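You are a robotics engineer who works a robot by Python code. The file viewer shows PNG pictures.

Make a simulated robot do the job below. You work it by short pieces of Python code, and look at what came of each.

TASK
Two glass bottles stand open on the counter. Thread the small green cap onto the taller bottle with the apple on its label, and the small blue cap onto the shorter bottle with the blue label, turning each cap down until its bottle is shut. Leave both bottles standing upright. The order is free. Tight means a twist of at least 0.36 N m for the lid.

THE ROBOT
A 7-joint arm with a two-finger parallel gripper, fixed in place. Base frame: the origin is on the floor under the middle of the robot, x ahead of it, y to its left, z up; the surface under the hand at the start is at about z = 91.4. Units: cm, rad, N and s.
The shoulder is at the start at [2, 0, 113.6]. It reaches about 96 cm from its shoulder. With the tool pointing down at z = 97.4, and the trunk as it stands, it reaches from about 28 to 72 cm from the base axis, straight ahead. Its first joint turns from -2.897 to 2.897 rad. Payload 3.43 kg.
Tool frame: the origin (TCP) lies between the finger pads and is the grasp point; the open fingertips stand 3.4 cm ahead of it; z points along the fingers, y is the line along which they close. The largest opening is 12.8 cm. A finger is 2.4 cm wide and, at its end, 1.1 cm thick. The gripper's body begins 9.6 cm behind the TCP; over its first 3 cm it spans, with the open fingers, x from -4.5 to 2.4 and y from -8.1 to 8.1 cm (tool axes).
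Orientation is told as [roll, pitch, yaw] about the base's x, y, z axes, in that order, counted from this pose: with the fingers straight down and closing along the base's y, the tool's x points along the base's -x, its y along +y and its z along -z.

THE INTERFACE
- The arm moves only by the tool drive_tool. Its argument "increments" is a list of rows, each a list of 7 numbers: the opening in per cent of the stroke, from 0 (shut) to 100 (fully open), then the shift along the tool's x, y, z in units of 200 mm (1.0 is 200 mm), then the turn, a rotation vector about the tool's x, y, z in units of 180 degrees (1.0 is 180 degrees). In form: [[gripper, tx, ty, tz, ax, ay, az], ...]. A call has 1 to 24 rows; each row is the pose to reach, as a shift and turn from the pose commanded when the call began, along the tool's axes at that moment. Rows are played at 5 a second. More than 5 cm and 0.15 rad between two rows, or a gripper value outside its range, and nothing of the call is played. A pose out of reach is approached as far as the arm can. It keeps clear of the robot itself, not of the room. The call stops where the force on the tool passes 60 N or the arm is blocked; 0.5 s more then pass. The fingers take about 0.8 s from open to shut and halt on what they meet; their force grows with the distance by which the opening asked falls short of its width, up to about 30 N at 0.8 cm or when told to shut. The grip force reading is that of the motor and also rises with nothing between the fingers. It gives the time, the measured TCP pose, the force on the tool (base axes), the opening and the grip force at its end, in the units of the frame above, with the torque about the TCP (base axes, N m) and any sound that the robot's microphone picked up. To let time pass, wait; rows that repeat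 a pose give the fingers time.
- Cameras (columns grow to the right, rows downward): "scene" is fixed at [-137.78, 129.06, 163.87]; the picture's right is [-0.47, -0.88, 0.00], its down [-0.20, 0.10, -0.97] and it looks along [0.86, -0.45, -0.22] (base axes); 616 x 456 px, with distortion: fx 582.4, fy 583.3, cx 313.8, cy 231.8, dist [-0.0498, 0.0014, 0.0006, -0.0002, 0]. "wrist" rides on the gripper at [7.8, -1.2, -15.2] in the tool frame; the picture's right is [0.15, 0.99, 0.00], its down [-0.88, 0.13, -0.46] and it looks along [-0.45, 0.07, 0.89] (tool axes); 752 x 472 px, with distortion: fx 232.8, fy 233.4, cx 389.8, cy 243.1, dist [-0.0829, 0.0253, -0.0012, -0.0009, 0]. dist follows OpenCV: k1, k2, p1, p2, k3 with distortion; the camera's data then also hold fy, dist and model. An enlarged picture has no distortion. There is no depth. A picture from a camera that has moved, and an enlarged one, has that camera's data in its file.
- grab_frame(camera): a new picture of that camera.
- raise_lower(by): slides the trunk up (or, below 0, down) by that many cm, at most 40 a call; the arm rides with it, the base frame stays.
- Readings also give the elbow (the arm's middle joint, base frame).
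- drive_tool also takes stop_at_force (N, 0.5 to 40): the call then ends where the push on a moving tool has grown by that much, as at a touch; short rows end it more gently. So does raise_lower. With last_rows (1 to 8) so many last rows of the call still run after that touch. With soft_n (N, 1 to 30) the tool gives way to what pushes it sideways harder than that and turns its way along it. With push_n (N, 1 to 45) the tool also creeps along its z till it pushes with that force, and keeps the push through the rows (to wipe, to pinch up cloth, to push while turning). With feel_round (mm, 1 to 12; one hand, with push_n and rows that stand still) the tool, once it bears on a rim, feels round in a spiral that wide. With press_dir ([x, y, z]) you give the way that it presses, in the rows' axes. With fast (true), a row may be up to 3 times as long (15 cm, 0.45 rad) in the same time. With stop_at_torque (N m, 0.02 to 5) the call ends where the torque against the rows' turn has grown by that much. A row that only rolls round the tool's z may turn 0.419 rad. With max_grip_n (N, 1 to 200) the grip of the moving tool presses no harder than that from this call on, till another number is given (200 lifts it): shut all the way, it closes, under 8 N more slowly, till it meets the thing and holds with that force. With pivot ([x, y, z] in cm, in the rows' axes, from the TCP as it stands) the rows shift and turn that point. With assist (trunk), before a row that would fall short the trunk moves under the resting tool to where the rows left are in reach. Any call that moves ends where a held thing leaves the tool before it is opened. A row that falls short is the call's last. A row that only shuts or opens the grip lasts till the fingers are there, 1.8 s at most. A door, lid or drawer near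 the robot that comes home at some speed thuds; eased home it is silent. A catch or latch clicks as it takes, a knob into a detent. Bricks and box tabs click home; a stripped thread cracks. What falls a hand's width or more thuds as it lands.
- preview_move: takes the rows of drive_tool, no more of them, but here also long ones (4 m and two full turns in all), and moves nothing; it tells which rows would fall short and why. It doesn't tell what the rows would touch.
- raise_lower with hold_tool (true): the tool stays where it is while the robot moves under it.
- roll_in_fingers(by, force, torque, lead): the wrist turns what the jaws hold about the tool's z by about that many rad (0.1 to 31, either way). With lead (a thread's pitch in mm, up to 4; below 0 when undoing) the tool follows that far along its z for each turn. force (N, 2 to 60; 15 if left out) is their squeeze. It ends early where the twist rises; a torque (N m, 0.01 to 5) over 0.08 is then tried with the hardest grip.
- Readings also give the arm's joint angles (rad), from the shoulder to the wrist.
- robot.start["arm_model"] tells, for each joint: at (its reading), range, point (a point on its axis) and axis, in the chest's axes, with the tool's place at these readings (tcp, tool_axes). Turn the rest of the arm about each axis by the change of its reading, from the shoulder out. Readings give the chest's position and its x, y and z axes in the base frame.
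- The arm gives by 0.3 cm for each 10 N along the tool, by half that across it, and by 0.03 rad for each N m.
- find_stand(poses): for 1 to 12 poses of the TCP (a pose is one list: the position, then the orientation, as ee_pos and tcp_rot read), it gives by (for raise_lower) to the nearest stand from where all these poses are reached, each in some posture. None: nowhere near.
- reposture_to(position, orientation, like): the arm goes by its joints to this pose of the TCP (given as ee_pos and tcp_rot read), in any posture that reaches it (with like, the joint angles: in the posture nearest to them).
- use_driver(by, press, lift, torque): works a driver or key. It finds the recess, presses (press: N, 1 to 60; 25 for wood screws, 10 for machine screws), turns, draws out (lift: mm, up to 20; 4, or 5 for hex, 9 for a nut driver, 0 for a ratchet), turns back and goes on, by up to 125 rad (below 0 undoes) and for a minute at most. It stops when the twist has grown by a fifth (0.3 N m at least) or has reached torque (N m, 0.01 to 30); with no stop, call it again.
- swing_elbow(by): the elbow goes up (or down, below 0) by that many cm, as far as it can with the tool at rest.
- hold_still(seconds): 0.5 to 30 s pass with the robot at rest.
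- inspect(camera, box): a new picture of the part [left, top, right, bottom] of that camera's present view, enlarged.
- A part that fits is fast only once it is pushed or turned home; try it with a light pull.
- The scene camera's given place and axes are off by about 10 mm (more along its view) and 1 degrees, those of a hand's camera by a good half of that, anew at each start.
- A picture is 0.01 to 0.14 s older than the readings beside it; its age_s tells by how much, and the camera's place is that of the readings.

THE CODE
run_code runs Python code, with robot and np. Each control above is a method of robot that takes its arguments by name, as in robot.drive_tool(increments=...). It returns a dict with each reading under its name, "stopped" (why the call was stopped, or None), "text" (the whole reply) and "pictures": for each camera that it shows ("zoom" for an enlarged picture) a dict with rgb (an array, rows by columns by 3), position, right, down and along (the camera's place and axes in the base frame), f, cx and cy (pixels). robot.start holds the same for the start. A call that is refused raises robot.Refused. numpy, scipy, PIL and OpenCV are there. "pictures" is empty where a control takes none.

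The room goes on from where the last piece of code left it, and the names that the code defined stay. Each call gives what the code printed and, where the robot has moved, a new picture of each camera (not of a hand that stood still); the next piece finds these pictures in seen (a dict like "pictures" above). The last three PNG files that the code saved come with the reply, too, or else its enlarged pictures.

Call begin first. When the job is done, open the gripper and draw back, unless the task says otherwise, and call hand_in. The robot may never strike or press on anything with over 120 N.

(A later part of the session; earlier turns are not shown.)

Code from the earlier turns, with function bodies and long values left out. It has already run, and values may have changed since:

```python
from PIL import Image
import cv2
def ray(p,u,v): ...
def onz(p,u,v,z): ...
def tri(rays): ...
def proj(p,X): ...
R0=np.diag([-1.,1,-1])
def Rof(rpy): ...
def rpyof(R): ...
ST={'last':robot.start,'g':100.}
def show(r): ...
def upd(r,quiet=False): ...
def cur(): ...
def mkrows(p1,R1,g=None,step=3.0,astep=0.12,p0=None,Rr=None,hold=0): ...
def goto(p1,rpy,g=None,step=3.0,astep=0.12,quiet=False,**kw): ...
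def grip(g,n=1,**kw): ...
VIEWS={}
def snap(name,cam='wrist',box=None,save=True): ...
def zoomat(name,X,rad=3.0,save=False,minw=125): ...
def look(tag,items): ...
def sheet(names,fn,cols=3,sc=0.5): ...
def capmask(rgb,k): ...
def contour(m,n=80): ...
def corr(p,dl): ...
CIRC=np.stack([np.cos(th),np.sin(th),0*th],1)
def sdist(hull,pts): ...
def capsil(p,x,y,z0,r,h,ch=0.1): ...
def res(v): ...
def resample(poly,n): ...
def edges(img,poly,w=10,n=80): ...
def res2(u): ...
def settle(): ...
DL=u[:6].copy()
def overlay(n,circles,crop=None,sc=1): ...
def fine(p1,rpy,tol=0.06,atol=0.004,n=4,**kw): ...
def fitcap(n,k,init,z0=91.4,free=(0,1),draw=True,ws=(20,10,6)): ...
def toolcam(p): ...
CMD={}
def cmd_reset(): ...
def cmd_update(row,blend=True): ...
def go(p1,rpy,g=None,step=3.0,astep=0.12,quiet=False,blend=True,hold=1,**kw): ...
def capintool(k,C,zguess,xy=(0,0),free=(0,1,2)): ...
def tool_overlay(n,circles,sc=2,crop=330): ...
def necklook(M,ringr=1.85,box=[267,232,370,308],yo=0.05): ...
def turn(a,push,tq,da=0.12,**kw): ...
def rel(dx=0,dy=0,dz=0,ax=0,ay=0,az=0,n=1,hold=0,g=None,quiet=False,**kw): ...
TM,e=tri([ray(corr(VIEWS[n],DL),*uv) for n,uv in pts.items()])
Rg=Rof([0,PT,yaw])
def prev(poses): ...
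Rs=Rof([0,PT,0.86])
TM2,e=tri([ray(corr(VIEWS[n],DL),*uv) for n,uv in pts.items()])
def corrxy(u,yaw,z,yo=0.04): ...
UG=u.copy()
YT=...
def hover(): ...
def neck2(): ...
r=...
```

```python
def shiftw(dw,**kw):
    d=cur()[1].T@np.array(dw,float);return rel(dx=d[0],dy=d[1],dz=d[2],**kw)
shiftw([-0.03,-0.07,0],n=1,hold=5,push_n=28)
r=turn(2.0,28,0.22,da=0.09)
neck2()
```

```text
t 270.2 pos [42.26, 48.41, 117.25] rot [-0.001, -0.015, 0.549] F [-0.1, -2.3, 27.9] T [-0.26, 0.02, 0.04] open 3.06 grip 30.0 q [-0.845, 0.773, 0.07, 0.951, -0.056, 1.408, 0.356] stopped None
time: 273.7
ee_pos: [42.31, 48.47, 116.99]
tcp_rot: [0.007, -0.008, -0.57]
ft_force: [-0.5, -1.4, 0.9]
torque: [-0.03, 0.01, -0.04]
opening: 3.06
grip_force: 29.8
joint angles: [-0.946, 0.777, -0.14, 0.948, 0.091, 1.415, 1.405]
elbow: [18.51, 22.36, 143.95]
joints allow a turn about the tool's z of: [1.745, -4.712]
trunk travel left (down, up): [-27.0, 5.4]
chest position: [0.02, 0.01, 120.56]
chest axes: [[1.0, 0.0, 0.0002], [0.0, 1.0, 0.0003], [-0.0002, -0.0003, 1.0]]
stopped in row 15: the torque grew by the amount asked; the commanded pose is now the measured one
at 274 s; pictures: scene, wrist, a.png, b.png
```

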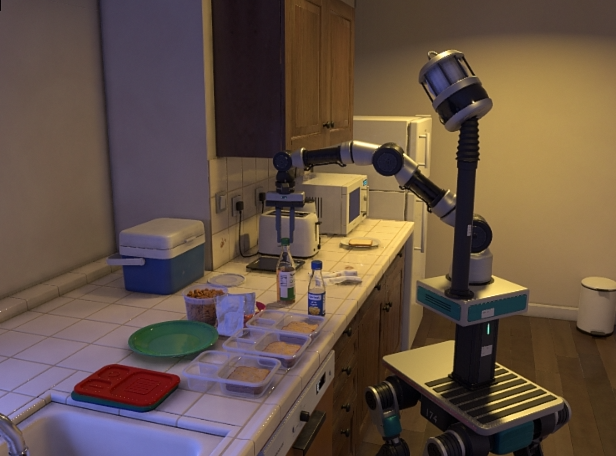

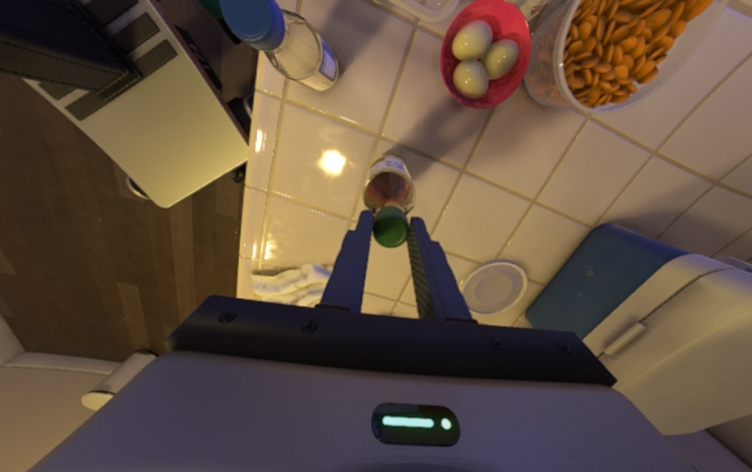

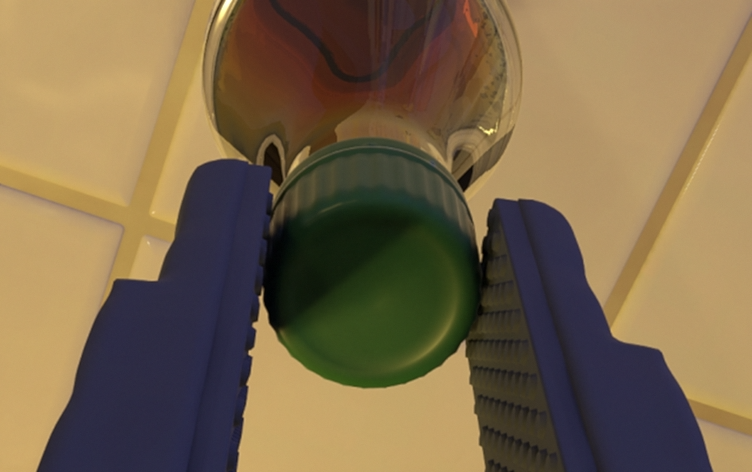

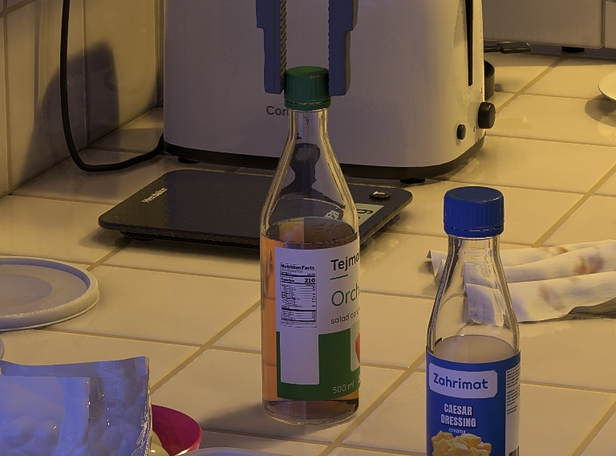

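```python
rel(n=7,push_n=31)
for i in range(4):
    r=rel(az=0.12,n=3,push_n=31)
    if r['stopped'] or r['torque'][2]>0.5 or r['ee_pos'][2]<116.7: break
neck2()
```

```text
t 275.2 pos [42.29, 48.47, 117.12] rot [0.014, -0.009, -0.568] F [-0.5, -2.2, 30.3] T [-0.23, 0.19, -0.09] open 3.06 grip 30.1 q [-0.944, 0.777, -0.138, 0.953, 0.091, 1.405, 1.401] stopped None
t 276.3 pos [42.33, 48.36, 117.11] rot [0.018, -0.007, -0.671] F [-0.7, -2.0, 31.9] T [-0.21, 0.04, 0.29] open 3.07 grip 29.9 q [-0.955, 0.778, -0.157, 0.951, 0.105, 1.403, 1.499] stopped None
t 277.4 pos [42.33, 48.4, 117.06] rot [0.022, -0.006, -0.796] F [-0.4, -0.1, 30.1] T [-0.1, 0.09, 0.35] open 3.07 grip 30.1 q [-0.967, 0.775, -0.182, 0.96, 0.12, 1.395, 1.614] stopped None
t 278.5 pos [42.44, 48.51, 116.97] rot [0.022, -0.001, -0.92] F [0.9, 0.0, 29.6] T [-0.11, 0.02, 0.35] open 3.07 grip 29.8 q [-0.976, 0.778, -0.202, 0.96, 0.138, 1.395, 1.728] stopped None
t 279.6 pos [42.42, 48.43, 116.89] rot [0.023, -0.001, -1.035] F [0.8, 0.5, 29.4] T [-0.18, 0.09, 0.32] open 3.04 grip 29.8 q [-0.988, 0.778, -0.225, 0.965, 0.154, 1.391, 1.836] stopped None
at 280 s; pictures: scene, wrist, a.png, b.png
```

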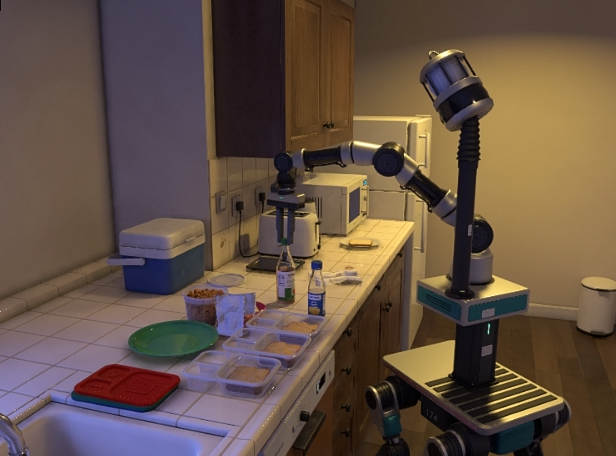

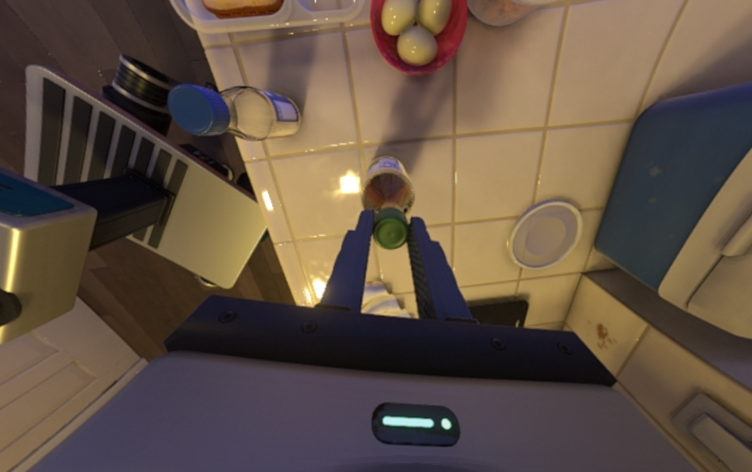

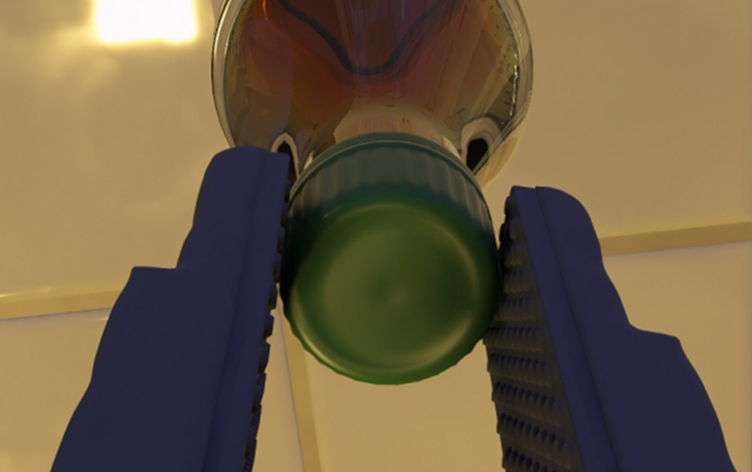

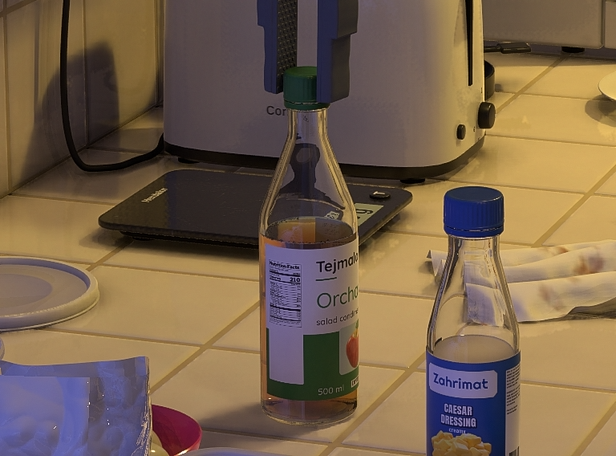

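```python
for i in range(7):
    F=ST['last']['ft_force'][2]
    if F<3: break
    rel(dz=-min(0.45,F*0.03),n=2,hold=2)
rel(g=28,n=2);rel(g=45,n=2)
rel(dz=-4,n=4,hold=1);cmd_reset()
YP=0.8
go([42.35,48.4,120.8],[0,0,0.0],quiet=True)
go([42.35,48.4,120.5],[0,0,YP],quiet=True)
go([42.35,48.4,120.0],[0,0,YP],quiet=True)
go([42.35,48.4,119.6],[0,0,YP])
GC2=np.array([0,0,1.52,2.25])
u=capintool('G',GC2,112.95-119.6)
```

```text
t 280.4 pos [42.42, 48.43, 116.89] rot [0.023, -0.002, -1.042] F [2.1, 0.3, 22.8] T [-0.19, 0.0, 0.24] open 3.04 grip 29.7 q [-0.988, 0.777, -0.227, 0.967, 0.152, 1.393, 1.841] stopped None
t 281.3 pos [42.4, 48.44, 116.9] rot [0.02, -0.005, -1.042] F [2.2, -0.2, 14.9] T [-0.13, -0.03, 0.17] open 3.04 grip 29.7 q [-0.99, 0.778, -0.227, 0.965, 0.152, 1.396, 1.845] stopped None
t 282.2 pos [42.44, 48.41, 116.87] rot [0.015, -0.003, -1.046] F [1.2, -0.5, 5.5] T [-0.03, -0.05, 0.04] open 3.04 grip 30.2 q [-0.99, 0.777, -0.227, 0.965, 0.154, 1.4, 1.848] stopped None
t 283.1 pos [42.41, 48.39, 116.87] rot [0.014, -0.002, -1.048] F [0.5, -0.1, 5.0] T [-0.13, 0.13, 0.0] open 3.04 grip 30.2 q [-0.988, 0.778, -0.227, 0.963, 0.155, 1.403, 1.848] stopped None
t 284.0 pos [42.27, 48.39, 116.95] rot [0.01, -0.001, -1.049] F [0.2, 0.0, 0.1] T [-0.06, 0.02, 0.0] open 3.04 grip 30.0 q [-0.988, 0.775, -0.227, 0.965, 0.155, 1.403, 1.848] stopped None
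t 284.8 pos [42.26, 48.39, 116.96] rot [0.01, -0.001, -1.049] F [-0.6, -0.5, -0.7] T [0.01, 0.0, -0.02] open 3.57 grip 0.0 q [-0.988, 0.777, -0.227, 0.965, 0.155, 1.403, 1.848] stopped None
t 285.6 pos [42.26, 48.39, 116.97] rot [0.01, -0.001, -1.049] F [-0.3, 0.4, 0.2] T [0.02, 0.01, 0.0] open 5.74 grip 0.0 q [-0.988, 0.775, -0.227, 0.965, 0.155, 1.403, 1.848] stopped None
t 287.0 pos [42.45, 48.45, 120.87] rot [0.01, -0.001, -1.049] F [0.1, -0.5, 0.6] T [0.04, 0.01, 0.03] open 5.74 grip 0.1 q [-0.974, 0.78, -0.225, 0.843, 0.154, 1.52, 1.854] stopped None
t 292.3 pos [42.39, 48.47, 119.66] rot [-0.003, 0.003, 0.8] F [-0.1, 0.9, -0.1] T [-0.01, 0.01, -0.01] open 5.74 grip 0.1 q [-0.831, 0.792, 0.106, 0.85, -0.079, 1.508, 0.112] stopped None
   cmd [ 42.358  48.414 119.612] [-0.001  0.001  0.8  ]
   cap in tool [ 0.042 -0.054 -6.719  1.52   2.25 ] 0.65
at 292 s; pictures: scene, wrist, fit.png
```

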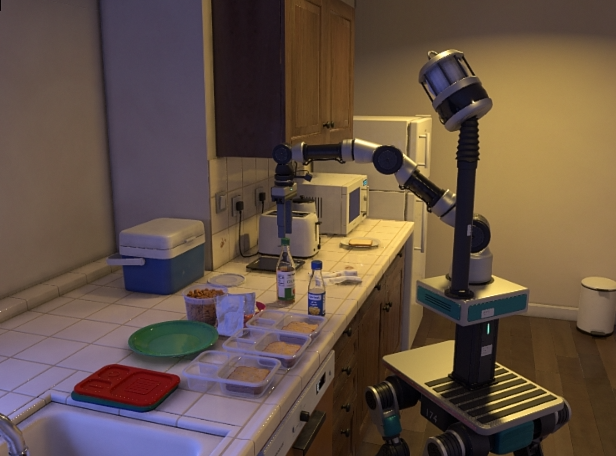

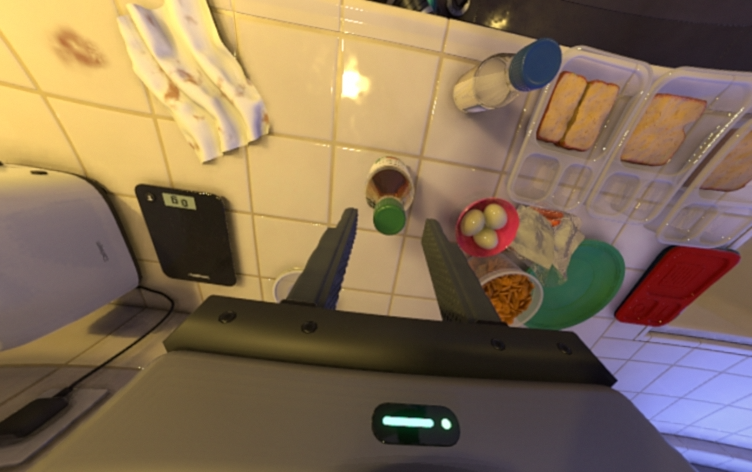

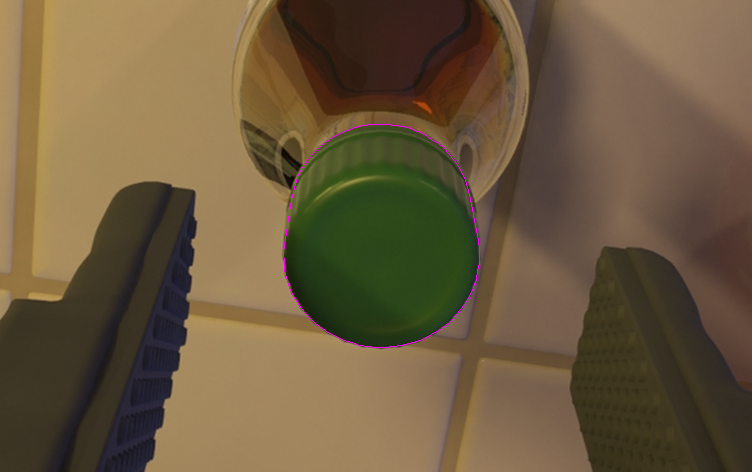

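```python
go(corrxy(u,YP,119.1),[0,0,YP],blend=False,hold=2)
u=capintool('G',GC2,112.95-119.1)
if np.hypot(u[0],u[1]-0.04)>0.06:
    go(corrxy(u,YP,119.1),[0,0,YP],blend=False,hold=2)
    u=capintool('G',GC2,112.95-119.1)
rel(g=15,n=3)
r=rel(dz=1.2,n=12,stop_at_force=3)
neck2()
```

```text
t 293.2 pos [42.39, 48.34, 119.03] rot [-0.001, -0.002, 0.8] F [0.1, 0.1, 0.5] T [0.04, -0.02, 0.01] open 5.74 grip 0.0 q [-0.826, 0.778, 0.108, 0.888, -0.077, 1.475, 0.112] stopped None
   cmd [ 42.455  48.379 119.1  ] [0.  0.  0.8]
   cap in tool [ 0.111  0.076 -6.175  1.52   2.25 ] 0.5
t 293.9 pos [42.52, 48.57, 119.06] rot [-0.001, -0.001, 0.8] F [0.4, 0.3, 0.3] T [0.03, -0.04, 0.01] open 5.74 grip 0.0 q [-0.827, 0.784, 0.108, 0.88, -0.077, 1.48, 0.112] stopped None
   cmd [ 42.506  48.483 119.1  ] [0.  0.  0.8]
   cap in tool [ 0.004  0.038 -6.16   1.52   2.25 ] 0.51
t 295.1 pos [42.52, 48.57, 119.05] rot [-0.001, -0.001, 0.8] F [0.8, -0.2, -0.9] T [-0.02, -0.01, -0.01] open 1.93 grip 0.0 q [-0.827, 0.784, 0.108, 0.88, -0.077, 1.48, 0.112] stopped None
t 297.6 pos [42.64, 48.42, 118.4] rot [-0.001, -0.001, 0.8] F [-1.0, 0.4, 1.4] T [-0.03, 0.05, -0.01] open 1.93 grip 0.7 q [-0.826, 0.784, 0.108, 0.894, -0.077, 1.464, 0.112] stopped stopped in row 10: the force on the tool changed by as much as was asked; the commanded pose now lies on the row's line, as far along as the tool got
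time: 297.6
ee_pos: [42.64, 48.42, 118.4]
tcp_rot: [-0.001, -0.001, 0.8]
ft_force: [-1.0, 0.4, 1.4]
torque: [-0.03, 0.05, -0.01]
opening: 1.93
grip_force: 0.7
joint angles: [-0.826, 0.784, 0.108, 0.894, -0.077, 1.464, 0.112]
elbow: [20.5, 20.87, 143.46]
joints allow a turn about the tool's z of: [3.142, -3.316]
trunk travel left (down, up): [-27.0, 5.4]
chest position: [-0.04, 0.03, 120.72]
chest axes: [[1.0, 0.0, 0.0001], [0.0, 1.0, 0.0], [-0.0001, 0.0, 1.0]]
stopped in row 10: the force on the tool changed by as much as was asked; the commanded pose now lies on the row's line, as far along as the tool got
at 298 s; pictures: scene, wrist, fit.png, a.png, b.png
```

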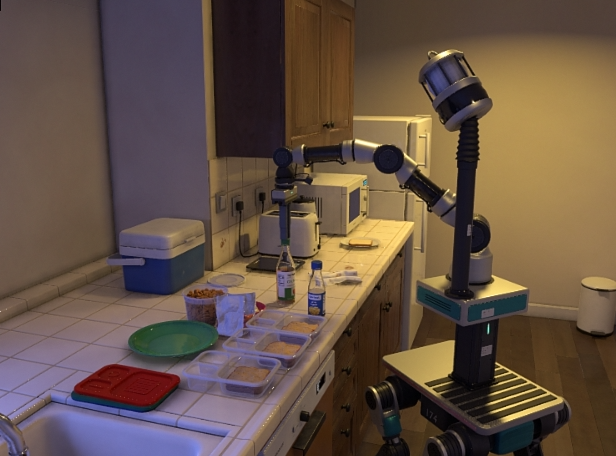

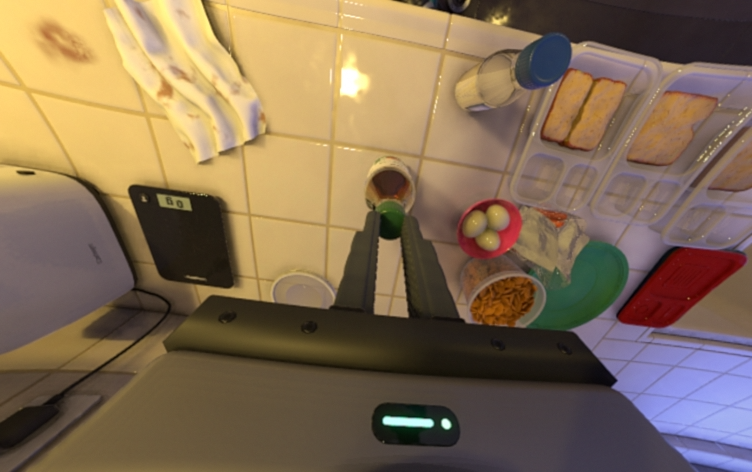

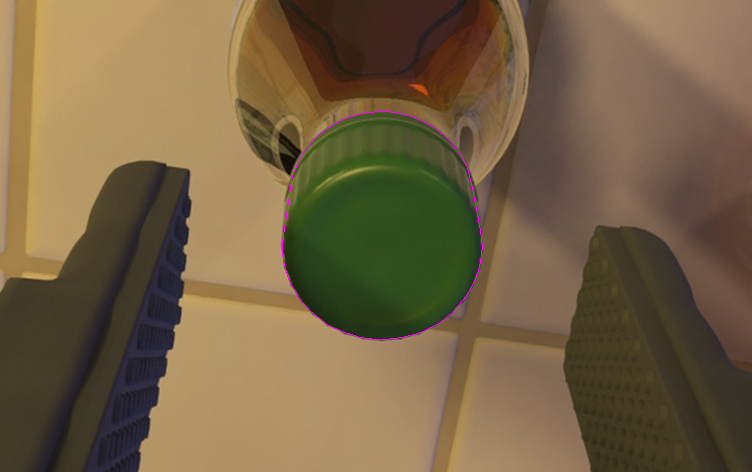

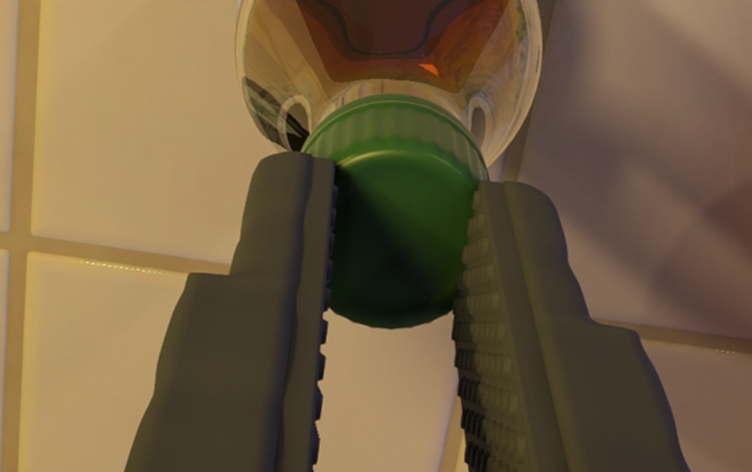

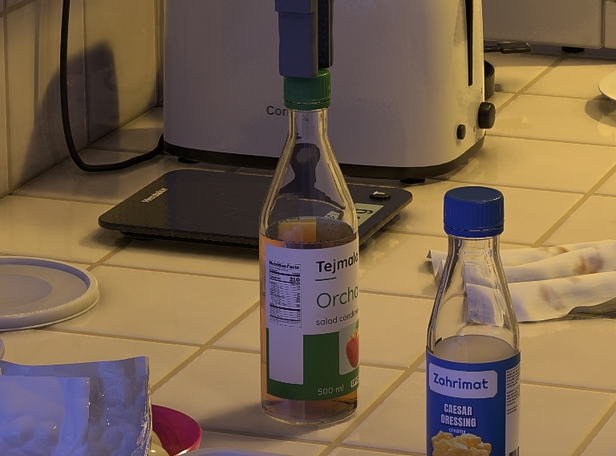

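```python
for P in (15,30,45):
    r=rel(n=8,push_n=P)
    if abs(r['opening']-1.93)>0.25 or np.hypot(*r['ft_force'][:2])>5 or r['stopped']: print('check');break
neck2()
```

```text
t 299.4 pos [42.69, 48.37, 118.38] rot [0.0, -0.008, 0.799] F [-0.5, -0.5, 15.5] T [-0.02, 0.01, 0.0] open 1.93 grip 0.1 q [-0.824, 0.782, 0.108, 0.901, -0.077, 1.456, 0.112] stopped None
t 301.2 pos [42.69, 48.37, 118.36] rot [0.001, -0.012, 0.799] F [-0.7, -0.3, 30.3] T [-0.11, 0.15, 0.03] open 1.93 grip 0.0 q [-0.826, 0.782, 0.108, 0.901, -0.079, 1.45, 0.112] stopped None
t 303.0 pos [42.42, 48.42, 118.41] rot [-0.002, -0.02, 0.799] F [-0.7, -0.8, 45.0] T [-0.22, 0.17, -0.01] open 1.93 grip 0.3 q [-0.824, 0.777, 0.108, 0.913, -0.079, 1.438, 0.112] stopped None
at 303 s; pictures: scene, wrist, a.png, b.png
```

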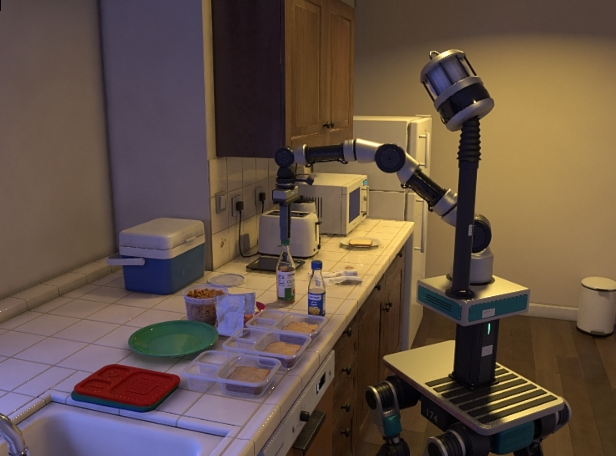

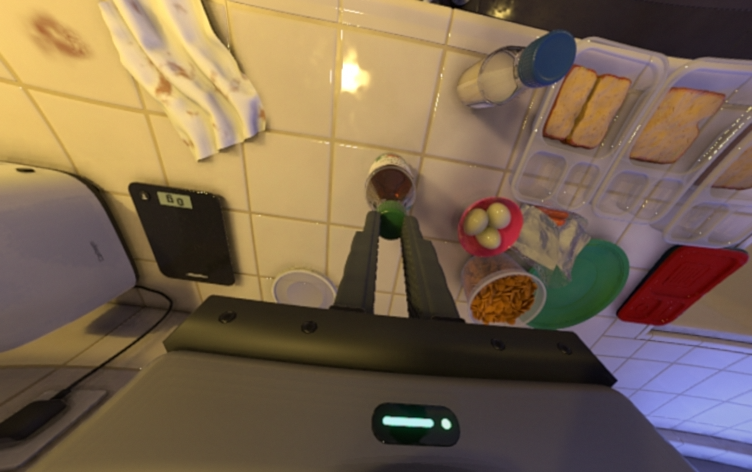

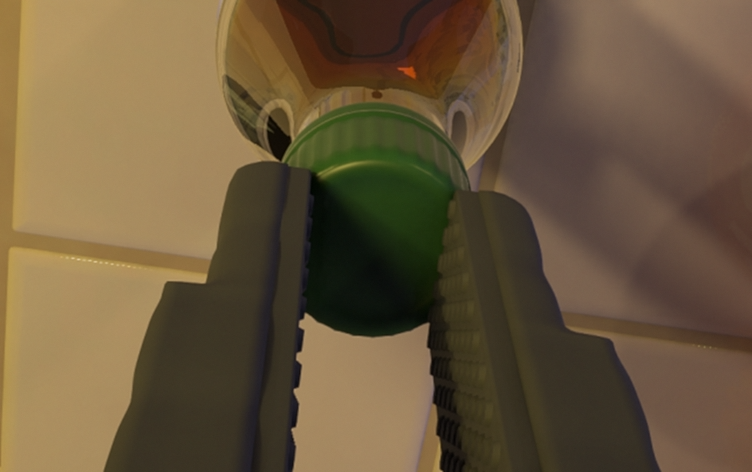

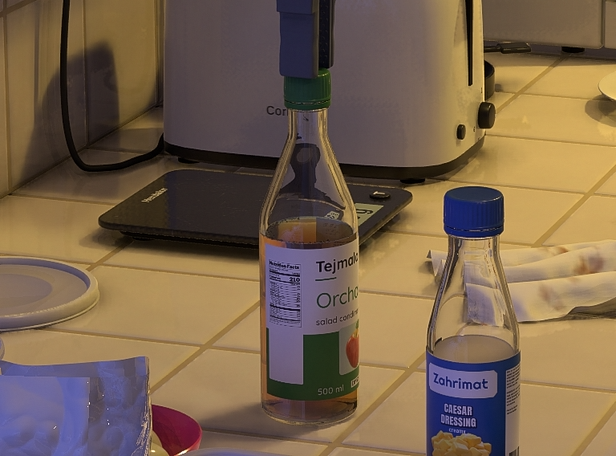

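```python
for i in range(3):
    r=rel(az=0.12,n=3,push_n=45)
    if r['stopped'] or r['torque'][2]>0.52 or np.hypot(*r['ft_force'][:2])>5.5: break
neck2()
```

```text
t 304.1 pos [42.44, 48.43, 118.41] rot [0.004, -0.015, 0.699] F [0.4, 0.5, 43.4] T [-0.17, 0.12, 0.49] open 1.93 grip 0.5 q [-0.833, 0.782, 0.091, 0.902, -0.065, 1.447, 0.206] stopped None
t 305.3 pos [42.46, 48.42, 118.41] rot [0.007, -0.019, 0.572] F [-0.7, -0.2, 45.3] T [-0.17, 0.03, 0.43] open 1.95 grip 0.2 q [-0.841, 0.777, 0.068, 0.913, -0.047, 1.436, 0.323] stopped None
t 306.5 pos [42.6, 48.33, 118.44] rot [0.01, -0.021, 0.456] F [0.6, 0.3, 46.2] T [-0.25, 0.07, 0.53] open 1.95 grip 0.0 q [-0.852, 0.775, 0.045, 0.916, -0.033, 1.433, 0.433] stopped None
at 307 s; pictures: scene, wrist, a.png, b.png
```

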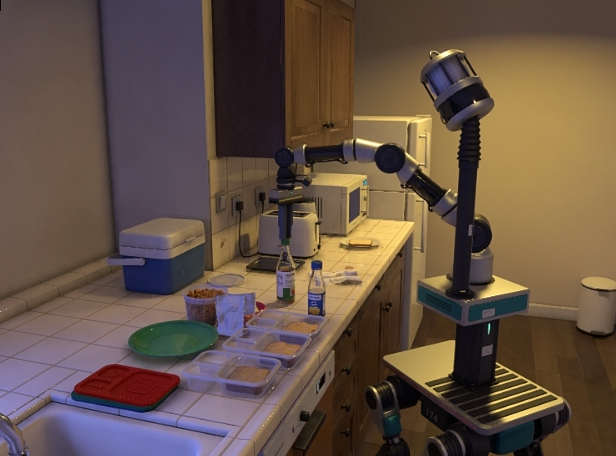

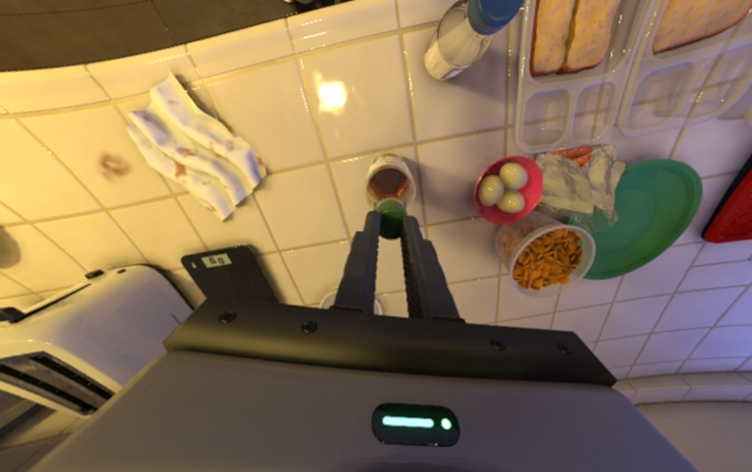

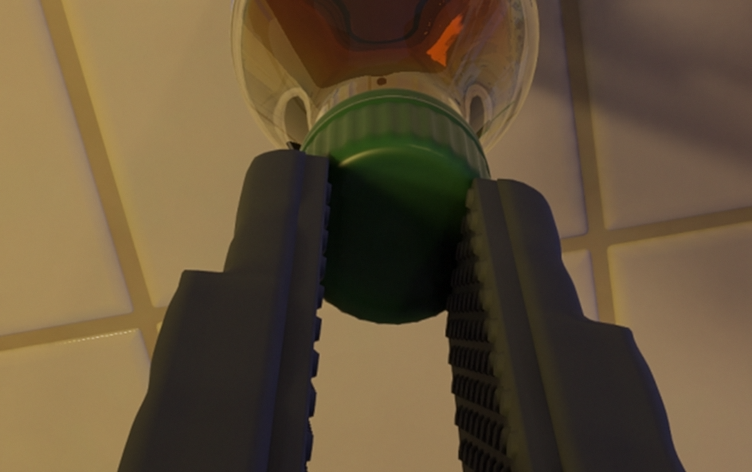

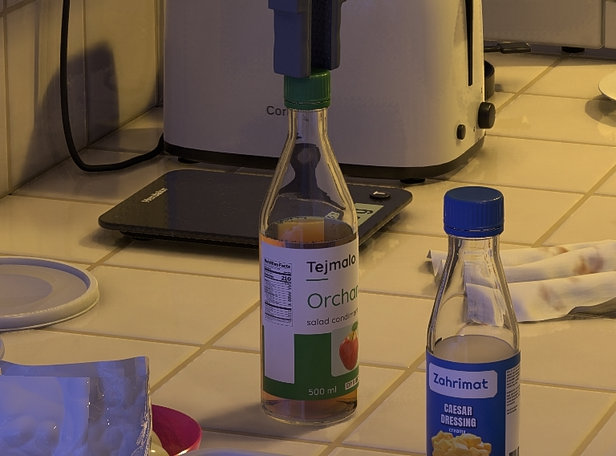

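```python
r=rel(dz=-1.3,n=6)
r=rel(dz=-1.3,n=6)
r=rel(dz=-1.5,n=3,hold=1)
rel(g=45,n=3);cmd_reset()
YP=0.44
go([42.5,48.45,119.6],[0,0,YP])
u=capintool('G',GC2,112.95-119.6)
go(corrxy(u,YP,118.2),[0,0,YP],step=0.7,blend=False,hold=2)
u=capintool('G',GC2,112.95-118.2)
go(corrxy(u,YP,116.9),[0,0,YP],step=0.7,blend=False,hold=2)
rel(g=27,n=2);rel(g=0,n=3)
rel(dz=-0.9,n=4,hold=4)
neck2()
```

```text
t 308.0 pos [42.62, 48.38, 118.45] rot [0.004, -0.011, 0.443] F [1.7, -0.7, 25.4] T [-0.13, 0.04, 0.18] open 1.95 grip 0.5 q [-0.853, 0.78, 0.044, 0.901, -0.033, 1.45, 0.445] stopped None
t 309.5 pos [42.62, 48.5, 118.51] rot [0.003, -0.002, 0.439] F [-0.2, -1.1, 2.0] T [-0.06, 0.02, 0.0] open 1.95 grip 0.1 q [-0.853, 0.787, 0.044, 0.885, -0.031, 1.468, 0.449] stopped None
t 310.4 pos [42.4, 48.5, 119.81] rot [0.005, -0.002, 0.439] F [0.1, 0.1, 0.4] T [0.02, 0.03, -0.01] open 1.95 grip 0.1 q [-0.853, 0.784, 0.044, 0.852, -0.028, 1.503, 0.45] stopped None
t 311.6 pos [42.4, 48.5, 119.83] rot [0.005, -0.002, 0.439] F [0.0, -0.7, -0.3] T [0.02, -0.02, 0.01] open 5.73 grip 0.1 q [-0.855, 0.785, 0.044, 0.85, -0.028, 1.504, 0.449] stopped None
t 312.6 pos [42.72, 48.31, 119.59] rot [-0.002, 0.004, 0.437] F [0.4, -0.2, 0.5] T [-0.01, -0.01, 0.01] open 5.73 grip 0.0 q [-0.853, 0.798, 0.044, 0.836, -0.03, 1.515, 0.447] stopped None
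   cmd [ 42.61   48.38  119.595] [-0.001  0.002  0.439]
   cap in tool [-0.075  0.141 -6.816  1.52   2.25 ] 0.48
t 313.6 pos [42.64, 48.43, 118.15] rot [-0.002, 0.004, 0.437] F [0.0, 0.7, 0.3] T [0.0, -0.02, 0.01] open 5.73 grip 0.1 q [-0.852, 0.789, 0.044, 0.887, -0.03, 1.471, 0.449] stopped None
   cmd [ 42.499  48.44  118.2  ] [0.   0.   0.44]
   cap in tool [ 0.055  0.132 -5.434  1.52   2.25 ] 0.56
t 314.5 pos [42.59, 48.63, 116.94] rot [-0.002, 0.004, 0.437] F [0.5, 0.6, 0.1] T [0.03, -0.03, -0.02] open 5.73 grip 0.0 q [-0.855, 0.796, 0.044, 0.913, -0.031, 1.44, 0.452] stopped None
   cmd [ 42.51   48.547 116.9  ] [0.   0.   0.44]
t 315.3 pos [42.59, 48.62, 116.95] rot [-0.002, 0.004, 0.437] F [0.9, 0.2, 0.0] T [0.01, 0.02, -0.02] open 3.45 grip 0.1 q [-0.855, 0.796, 0.044, 0.913, -0.031, 1.438, 0.452] stopped None
t 316.3 pos [42.61, 48.61, 116.95] rot [-0.002, 0.004, 0.437] F [0.0, -0.3, -0.6] T [0.04, 0.01, 0.01] open 3.03 grip 30.1 q [-0.855, 0.794, 0.044, 0.915, -0.031, 1.438, 0.452] stopped None
t 318.2 pos [42.64, 48.59, 117.88] rot [-0.002, 0.004, 0.437] F [0.3, 0.3, -7.7] T [0.0, 0.01, 0.0] open 3.03 grip 29.8 q [-0.853, 0.801, 0.044, 0.876, -0.031, 1.47, 0.45] stopped None
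at 318 s; pictures: scene, wrist, fit.png, a.png, b.png
```

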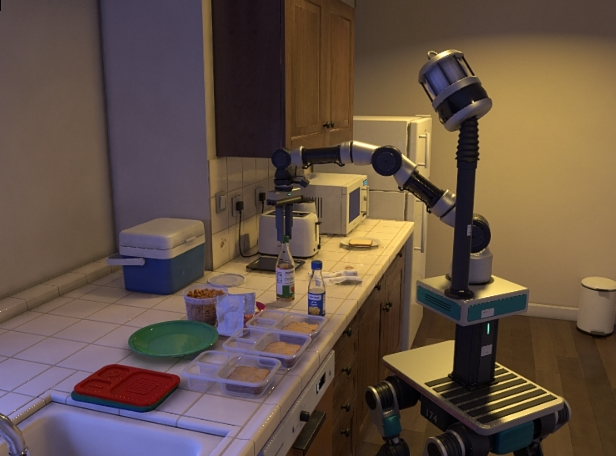

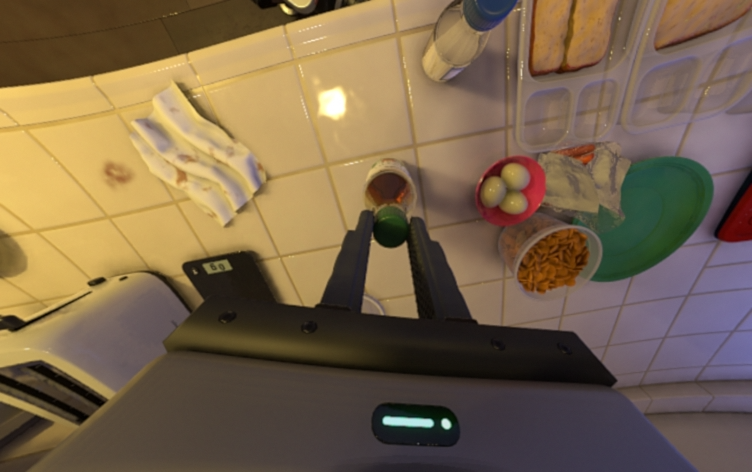

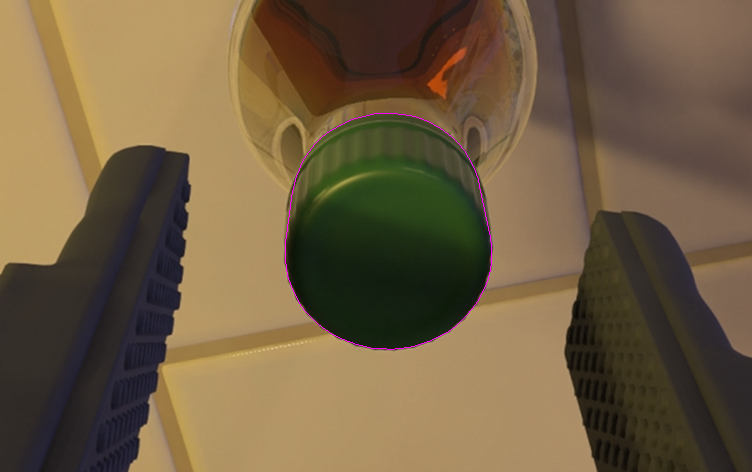

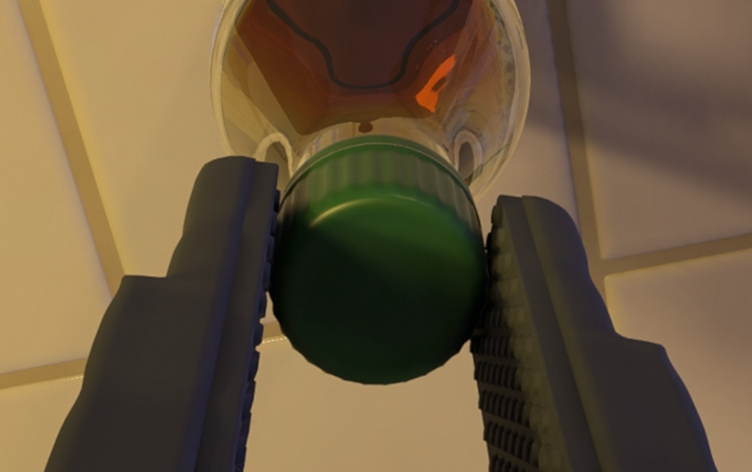

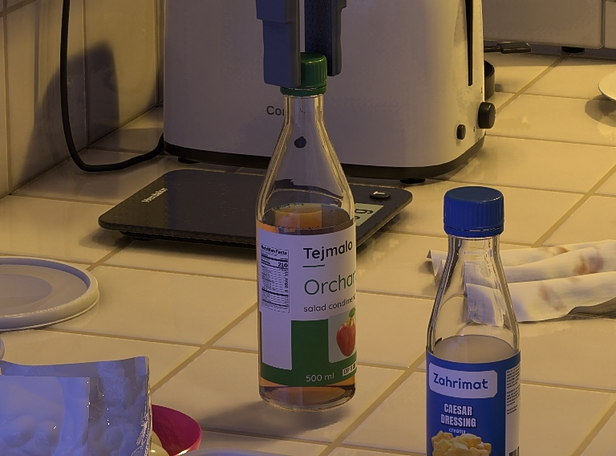

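```python
rel(az=-0.5,n=6,hold=2)
r=rel(dz=1.3,n=12,stop_at_force=6)
r=rel(dz=0.15,n=1,hold=3)
rel(g=28,n=2);rel(g=60,n=2)
rel(dz=-3,n=3,hold=2);cmd_reset()
u=capintool('G',GC2,112.95-CMD['p'][2])
w=corr(VIEWS['b0'],DL)
uu,e=fitcap('b0','G',[42.5,48.5,1.52,2.25],z0=112.95,free=(0,1));print(uu,e)
TM3=uu[:2].copy()
go([39.1,44.5,128],[0,0,0.9],quiet=True)
go([39.1,44.5,128],Rs,g=90)
upd(robot.raise_lower(by=-7));cmd_reset()
```

```text
t 320.0 pos [42.65, 48.58, 117.87] rot [-0.001, 0.0, 0.943] F [-0.7, -0.2, -6.7] T [0.01, 0.02, 0.01] open 3.03 grip 30.1 q [-0.812, 0.798, 0.136, 0.887, -0.098, 1.464, -0.023] stopped None
t 323.0 pos [42.64, 48.59, 116.95] rot [-0.001, 0.0, 0.943] F [0.0, -0.9, -4.3] T [-0.01, -0.03, 0.0] open 3.03 grip 29.4 q [-0.812, 0.798, 0.136, 0.913, -0.098, 1.438, -0.021] stopped stopped in row 12: the force on the tool changed by as much as was asked; the commanded pose now lies on the row's line, as far along as the tool got
time: 323.0
ee_pos: [42.64, 48.59, 116.95]
tcp_rot: [-0.001, 0.0, 0.943]
ft_force: [0.0, -0.9, -4.3]
torque: [-0.01, -0.03, 0.0]
opening: 3.03
grip_force: 29.4
joint angles: [-0.812, 0.798, 0.136, 0.913, -0.098, 1.438, -0.021]
elbow: [21.21, 20.55, 143.17]
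joints allow a turn about the tool's z of: [3.316, -3.142]
trunk travel left (down, up): [-27.0, 5.4]
chest position: [0.02, 0.02, 120.59]
chest axes: [[1.0, 0.0, -0.0002], [0.0, 1.0, -0.0002], [0.0002, 0.0002, 1.0]]
stopped in row 12: the force on the tool changed by as much as was asked; the commanded pose now lies on the row's line, as far along as the tool got
t 323.8 pos [42.69, 48.6, 117.05] rot [-0.002, -0.001, 0.943] F [1.0, 0.1, -3.2] T [0.02, -0.05, 0.01] open 3.03 grip 29.5 q [-0.812, 0.792, 0.136, 0.923, -0.099, 1.431, -0.019] stopped None
t 325.4 pos [42.73, 48.64, 117.07] rot [-0.001, 0.0, 0.943] F [-0.6, -0.2, 0.5] T [-0.04, -0.03, -0.01] open 3.54 grip 0.0 q [-0.812, 0.798, 0.136, 0.915, -0.099, 1.436, -0.021] stopped None
t 326.4 pos [42.73, 48.63, 117.05] rot [-0.001, 0.0, 0.943] F [-0.2, 0.0, -0.3] T [0.01, 0.01, -0.02] open 7.64 grip 0.0 q [-0.812, 0.798, 0.136, 0.915, -0.099, 1.436, -0.021] stopped None
t 327.5 pos [42.39, 48.53, 119.73] rot [-0.001, 0.0, 0.943] F [0.8, 0.2, 0.2] T [0.02, 0.01, 0.01] open 7.64 grip 0.0 q [-0.817, 0.794, 0.138, 0.845, -0.099, 1.51, -0.023] stopped None
   cap in tool [ 0.165 -0.19  -6.834  1.52   2.25 ] 0.48
[ 42.671  48.373 112.95    1.52    2.25 ] 1.1920775975588587
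t 331.3 pos [39.24, 44.56, 128.08] rot [0.001, -0.85, 0.858] F [0.4, -1.0, -0.2] T [-0.01, 0.02, 0.01] open 11.61 grip 0.1 q [-0.752, 0.068, 0.134, 1.944, -0.098, 0.281, 0.106] stopped None
   cmd [ 39.147  44.52  128.027] [ 0.    -0.85   0.859]
t 332.7 pos [39.23, 44.62, 121.17] rot [0.001, -0.848, 0.855] F [-0.6, 0.3, -0.1] T [-0.05, -0.01, -0.01] open 11.61 grip 0.0 q [-0.78, 0.068, 0.105, 1.943, -0.089, 0.284, 0.099] stopped None
at 333 s; pictures: scene, wrist, fit.png
```

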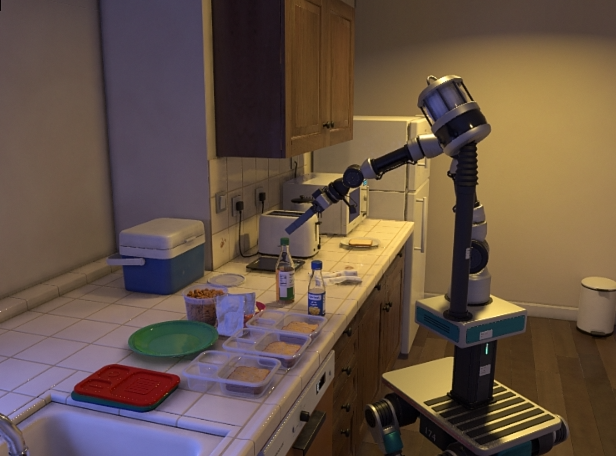

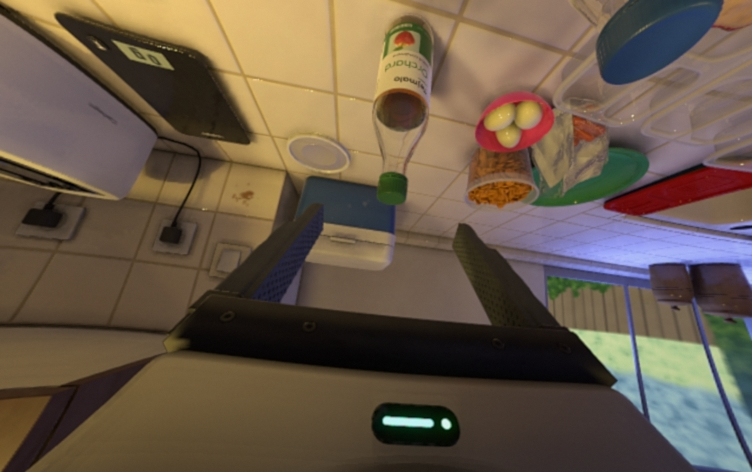

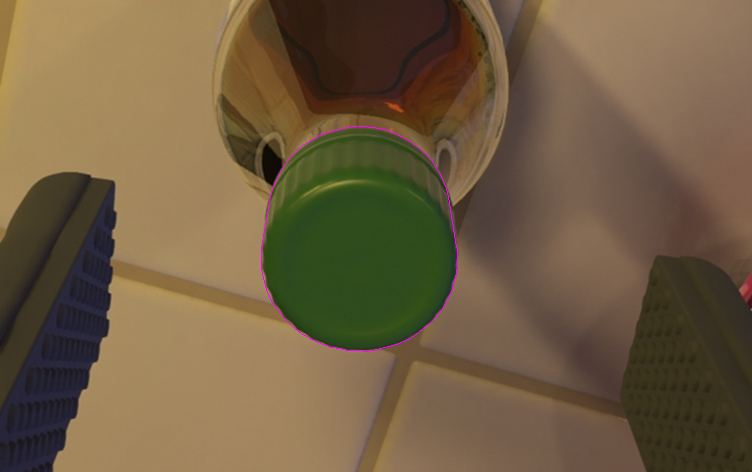

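```python
Pb=np.array([42.65,48.5,102.0])-Rs[:,2]*1.0
go(Pb-Rs[:,2]*3.5,Rs,step=1.5,stop_at_force=6)
if not ST['last']['stopped']:
    go(Pb,Rs,step=1.0,stop_at_force=5)
    rel(g=64,n=3)
p,R=cur()
zoomat('g0',p+[0.5,0.5,-1],rad=7)
o=tool_overlay('g0',[((0,0,-1),0.01)],sc=1,crop=None)
q=corr(toolcam(VIEWS['g0']),DL);im=VIEWS['g0']['rgb'].copy()
for z in (93,98,103.5):
    Xw=CIRC*3.3+np.array([*(CMD['p']+Rs[:,2]*1.0)[:2],z])
    Xt=(Xw-CMD['p'])@CMD['R']@R0
    for a in proj(q,Xt)[::2]: cv2.circle(im,(int(round(a[0])),int(round(a[1]))),1,(255,0,255),-1)
Image.fromarray(im).save('a.png')
```

```text
t 340.0 pos [40.6, 45.74, 104.83] rot [0.001, -0.848, 0.865] F [-0.1, 0.7, -0.2] T [0.01, 0.0, 0.0] open 11.61 grip 0.2 q [-0.972, 0.36, -0.117, 2.094, -0.197, -0.162, 0.223] stopped None
   cmd [ 40.522  45.839 104.9  ] [ 0.001 -0.849  0.863]
t 341.8 pos [41.99, 47.79, 102.56] rot [0.001, -0.848, 0.865] F [-0.4, 0.6, -0.2] T [0.04, -0.03, 0.01] open 11.61 grip 0.1 q [-0.97, 0.456, -0.113, 2.016, -0.187, -0.182, 0.223] stopped None
   cmd [ 42.103  47.884 102.627] [ 0.    -0.849  0.862]
t 342.8 pos [41.97, 47.81, 102.56] rot [0.002, -0.849, 0.858] F [0.5, -0.5, -0.4] T [-0.02, 0.0, -0.02] open 8.14 grip 0.0 q [-0.991, 0.457, -0.134, 2.016, -0.169, -0.18, 0.22] stopped None
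at 343 s; pictures: scene, wrist, a.png
```

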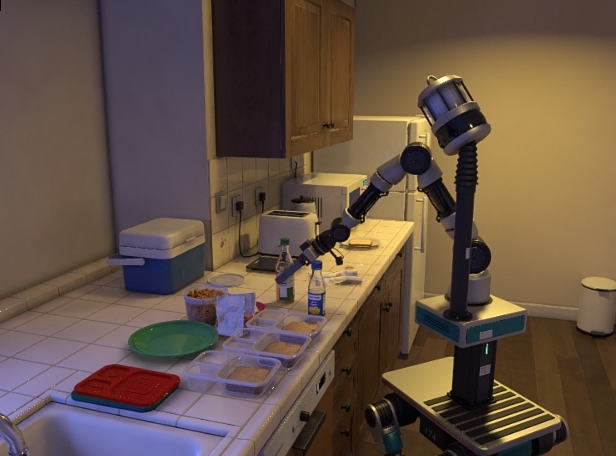

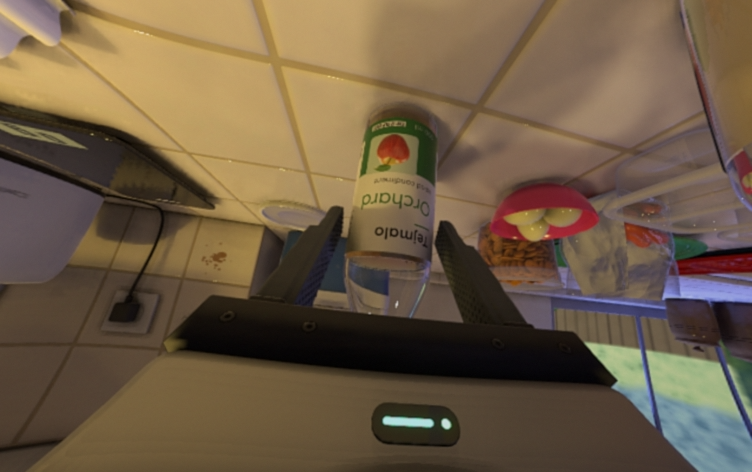

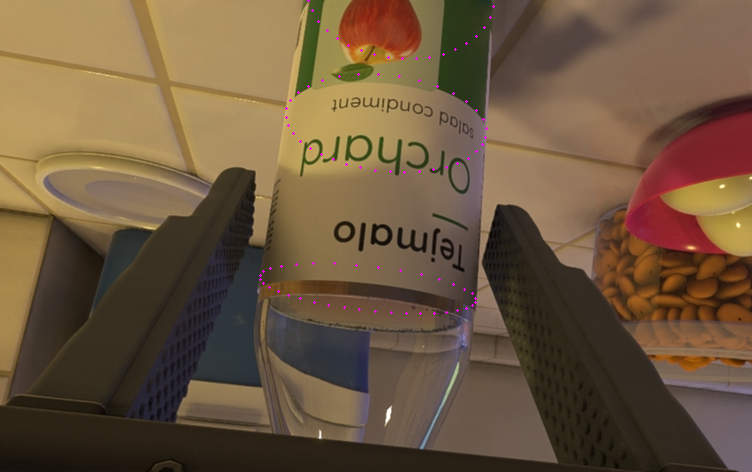

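```python
for g in (56,52,49): rel(g=g,n=1,quiet=True)
rel(g=0,n=3)
go(CMD['p']+[0,0,2.5],Rs,step=0.5,blend=False,hold=3)
if ST['last']['ft_force'][2]<-4 and ST['last']['opening']>6.3:
    Pr=np.array([TM[0],TM[1],102.0])-Rg[:,2]*1.0
    go(Pr+[0,0,2.5],Rg,step=0.8,blend=False,hold=2)
    go(Pr+[0,0,0.6],Rg,step=0.5,blend=False,hold=2)
    go(Pr+[0,0,-0.6],Rg,step=0.1,blend=False,stop_at_force=7)
    rel(n=3)
```

```text
t 345.6 pos [41.99, 47.79, 102.56] rot [0.002, -0.849, 0.858] F [0.2, 0.2, 0.1] T [0.03, 0.0, -0.01] open 6.53 grip 30.0 q [-0.991, 0.457, -0.134, 2.016, -0.169, -0.18, 0.222] stopped None
t 347.2 pos [42.26, 47.88, 105.15] rot [-0.003, -0.855, 0.862] F [-0.1, 0.2, -6.5] T [-0.07, 0.05, 0.0] open 6.53 grip 30.0 q [-0.981, 0.408, -0.122, 2.005, -0.178, -0.127, 0.218] stopped None
   cmd [ 42.103  47.884 105.127] [-0.   -0.85  0.86]
t 352.2 pos [56.63, 54.57, 105.1] rot [-0.001, -0.854, 0.782] F [0.0, 0.1, -7.4] T [-0.02, 0.05, 0.03] open 6.53 grip 29.9 q [-0.75, 0.744, 0.052, 1.408, -0.216, 0.141, 0.192] stopped None
   cmd [ 56.502  54.402 105.16 ] [-0.   -0.85  0.78]
t 353.6 pos [56.49, 54.49, 103.39] rot [-0.003, -0.852, 0.783] F [0.4, -0.6, -8.2] T [-0.05, 0.05, -0.01] open 6.53 grip 29.9 q [-0.764, 0.763, 0.033, 1.424, -0.215, 0.103, 0.201] stopped None
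   cmd [ 56.502  54.402 103.26 ] [-0.   -0.85  0.78]
time: 356.6
ee_pos: [56.38, 54.37, 102.69]
tcp_rot: [0.0, -0.854, 0.782]
ft_force: [1.3, 1.3, -4.5]
torque: [0.02, 0.04, 0.02]
opening: 6.53
grip_force: 29.6
joint angles: [-0.768, 0.77, 0.028, 1.436, -0.213, 0.082, 0.202]
elbow: [21.49, 19.39, 136.75]
joints allow a turn about the tool's z of: [4.189, -4.189]
trunk travel left (down, up): [-20.0, 12.4]
chest position: [0.08, 0.04, 113.64]
chest axes: [[1.0, 0.0, -0.0003], [0.0, 1.0, -0.0003], [0.0003, 0.0003, 1.0]]
stopped in row 13: the force on the tool changed by as much as was asked; the commanded pose now lies on the row's line, as far along as the tool got
t 356.6 pos [56.38, 54.37, 102.69] rot [0.0, -0.854, 0.782] F [1.3, 1.3, -4.5] T [0.02, 0.04, 0.02] open 6.53 grip 29.6 q [-0.768, 0.77, 0.028, 1.436, -0.213, 0.082, 0.202] stopped stopped in row 13: the force on the tool changed by as much as was asked; the commanded pose now lies on the row's line, as far along as the tool got
   cmd [ 56.38  54.37 102.69] [ 0.    -0.854  0.782]
t 357.4 pos [56.4, 54.4, 102.68] rot [0.001, -0.852, 0.782] F [0.0, 0.4, -5.4] T [-0.04, 0.08, -0.04] open 6.53 grip 29.7 q [-0.766, 0.77, 0.03, 1.431, -0.213, 0.089, 0.201] stopped None
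at 357 s; pictures: scene, wrist
```

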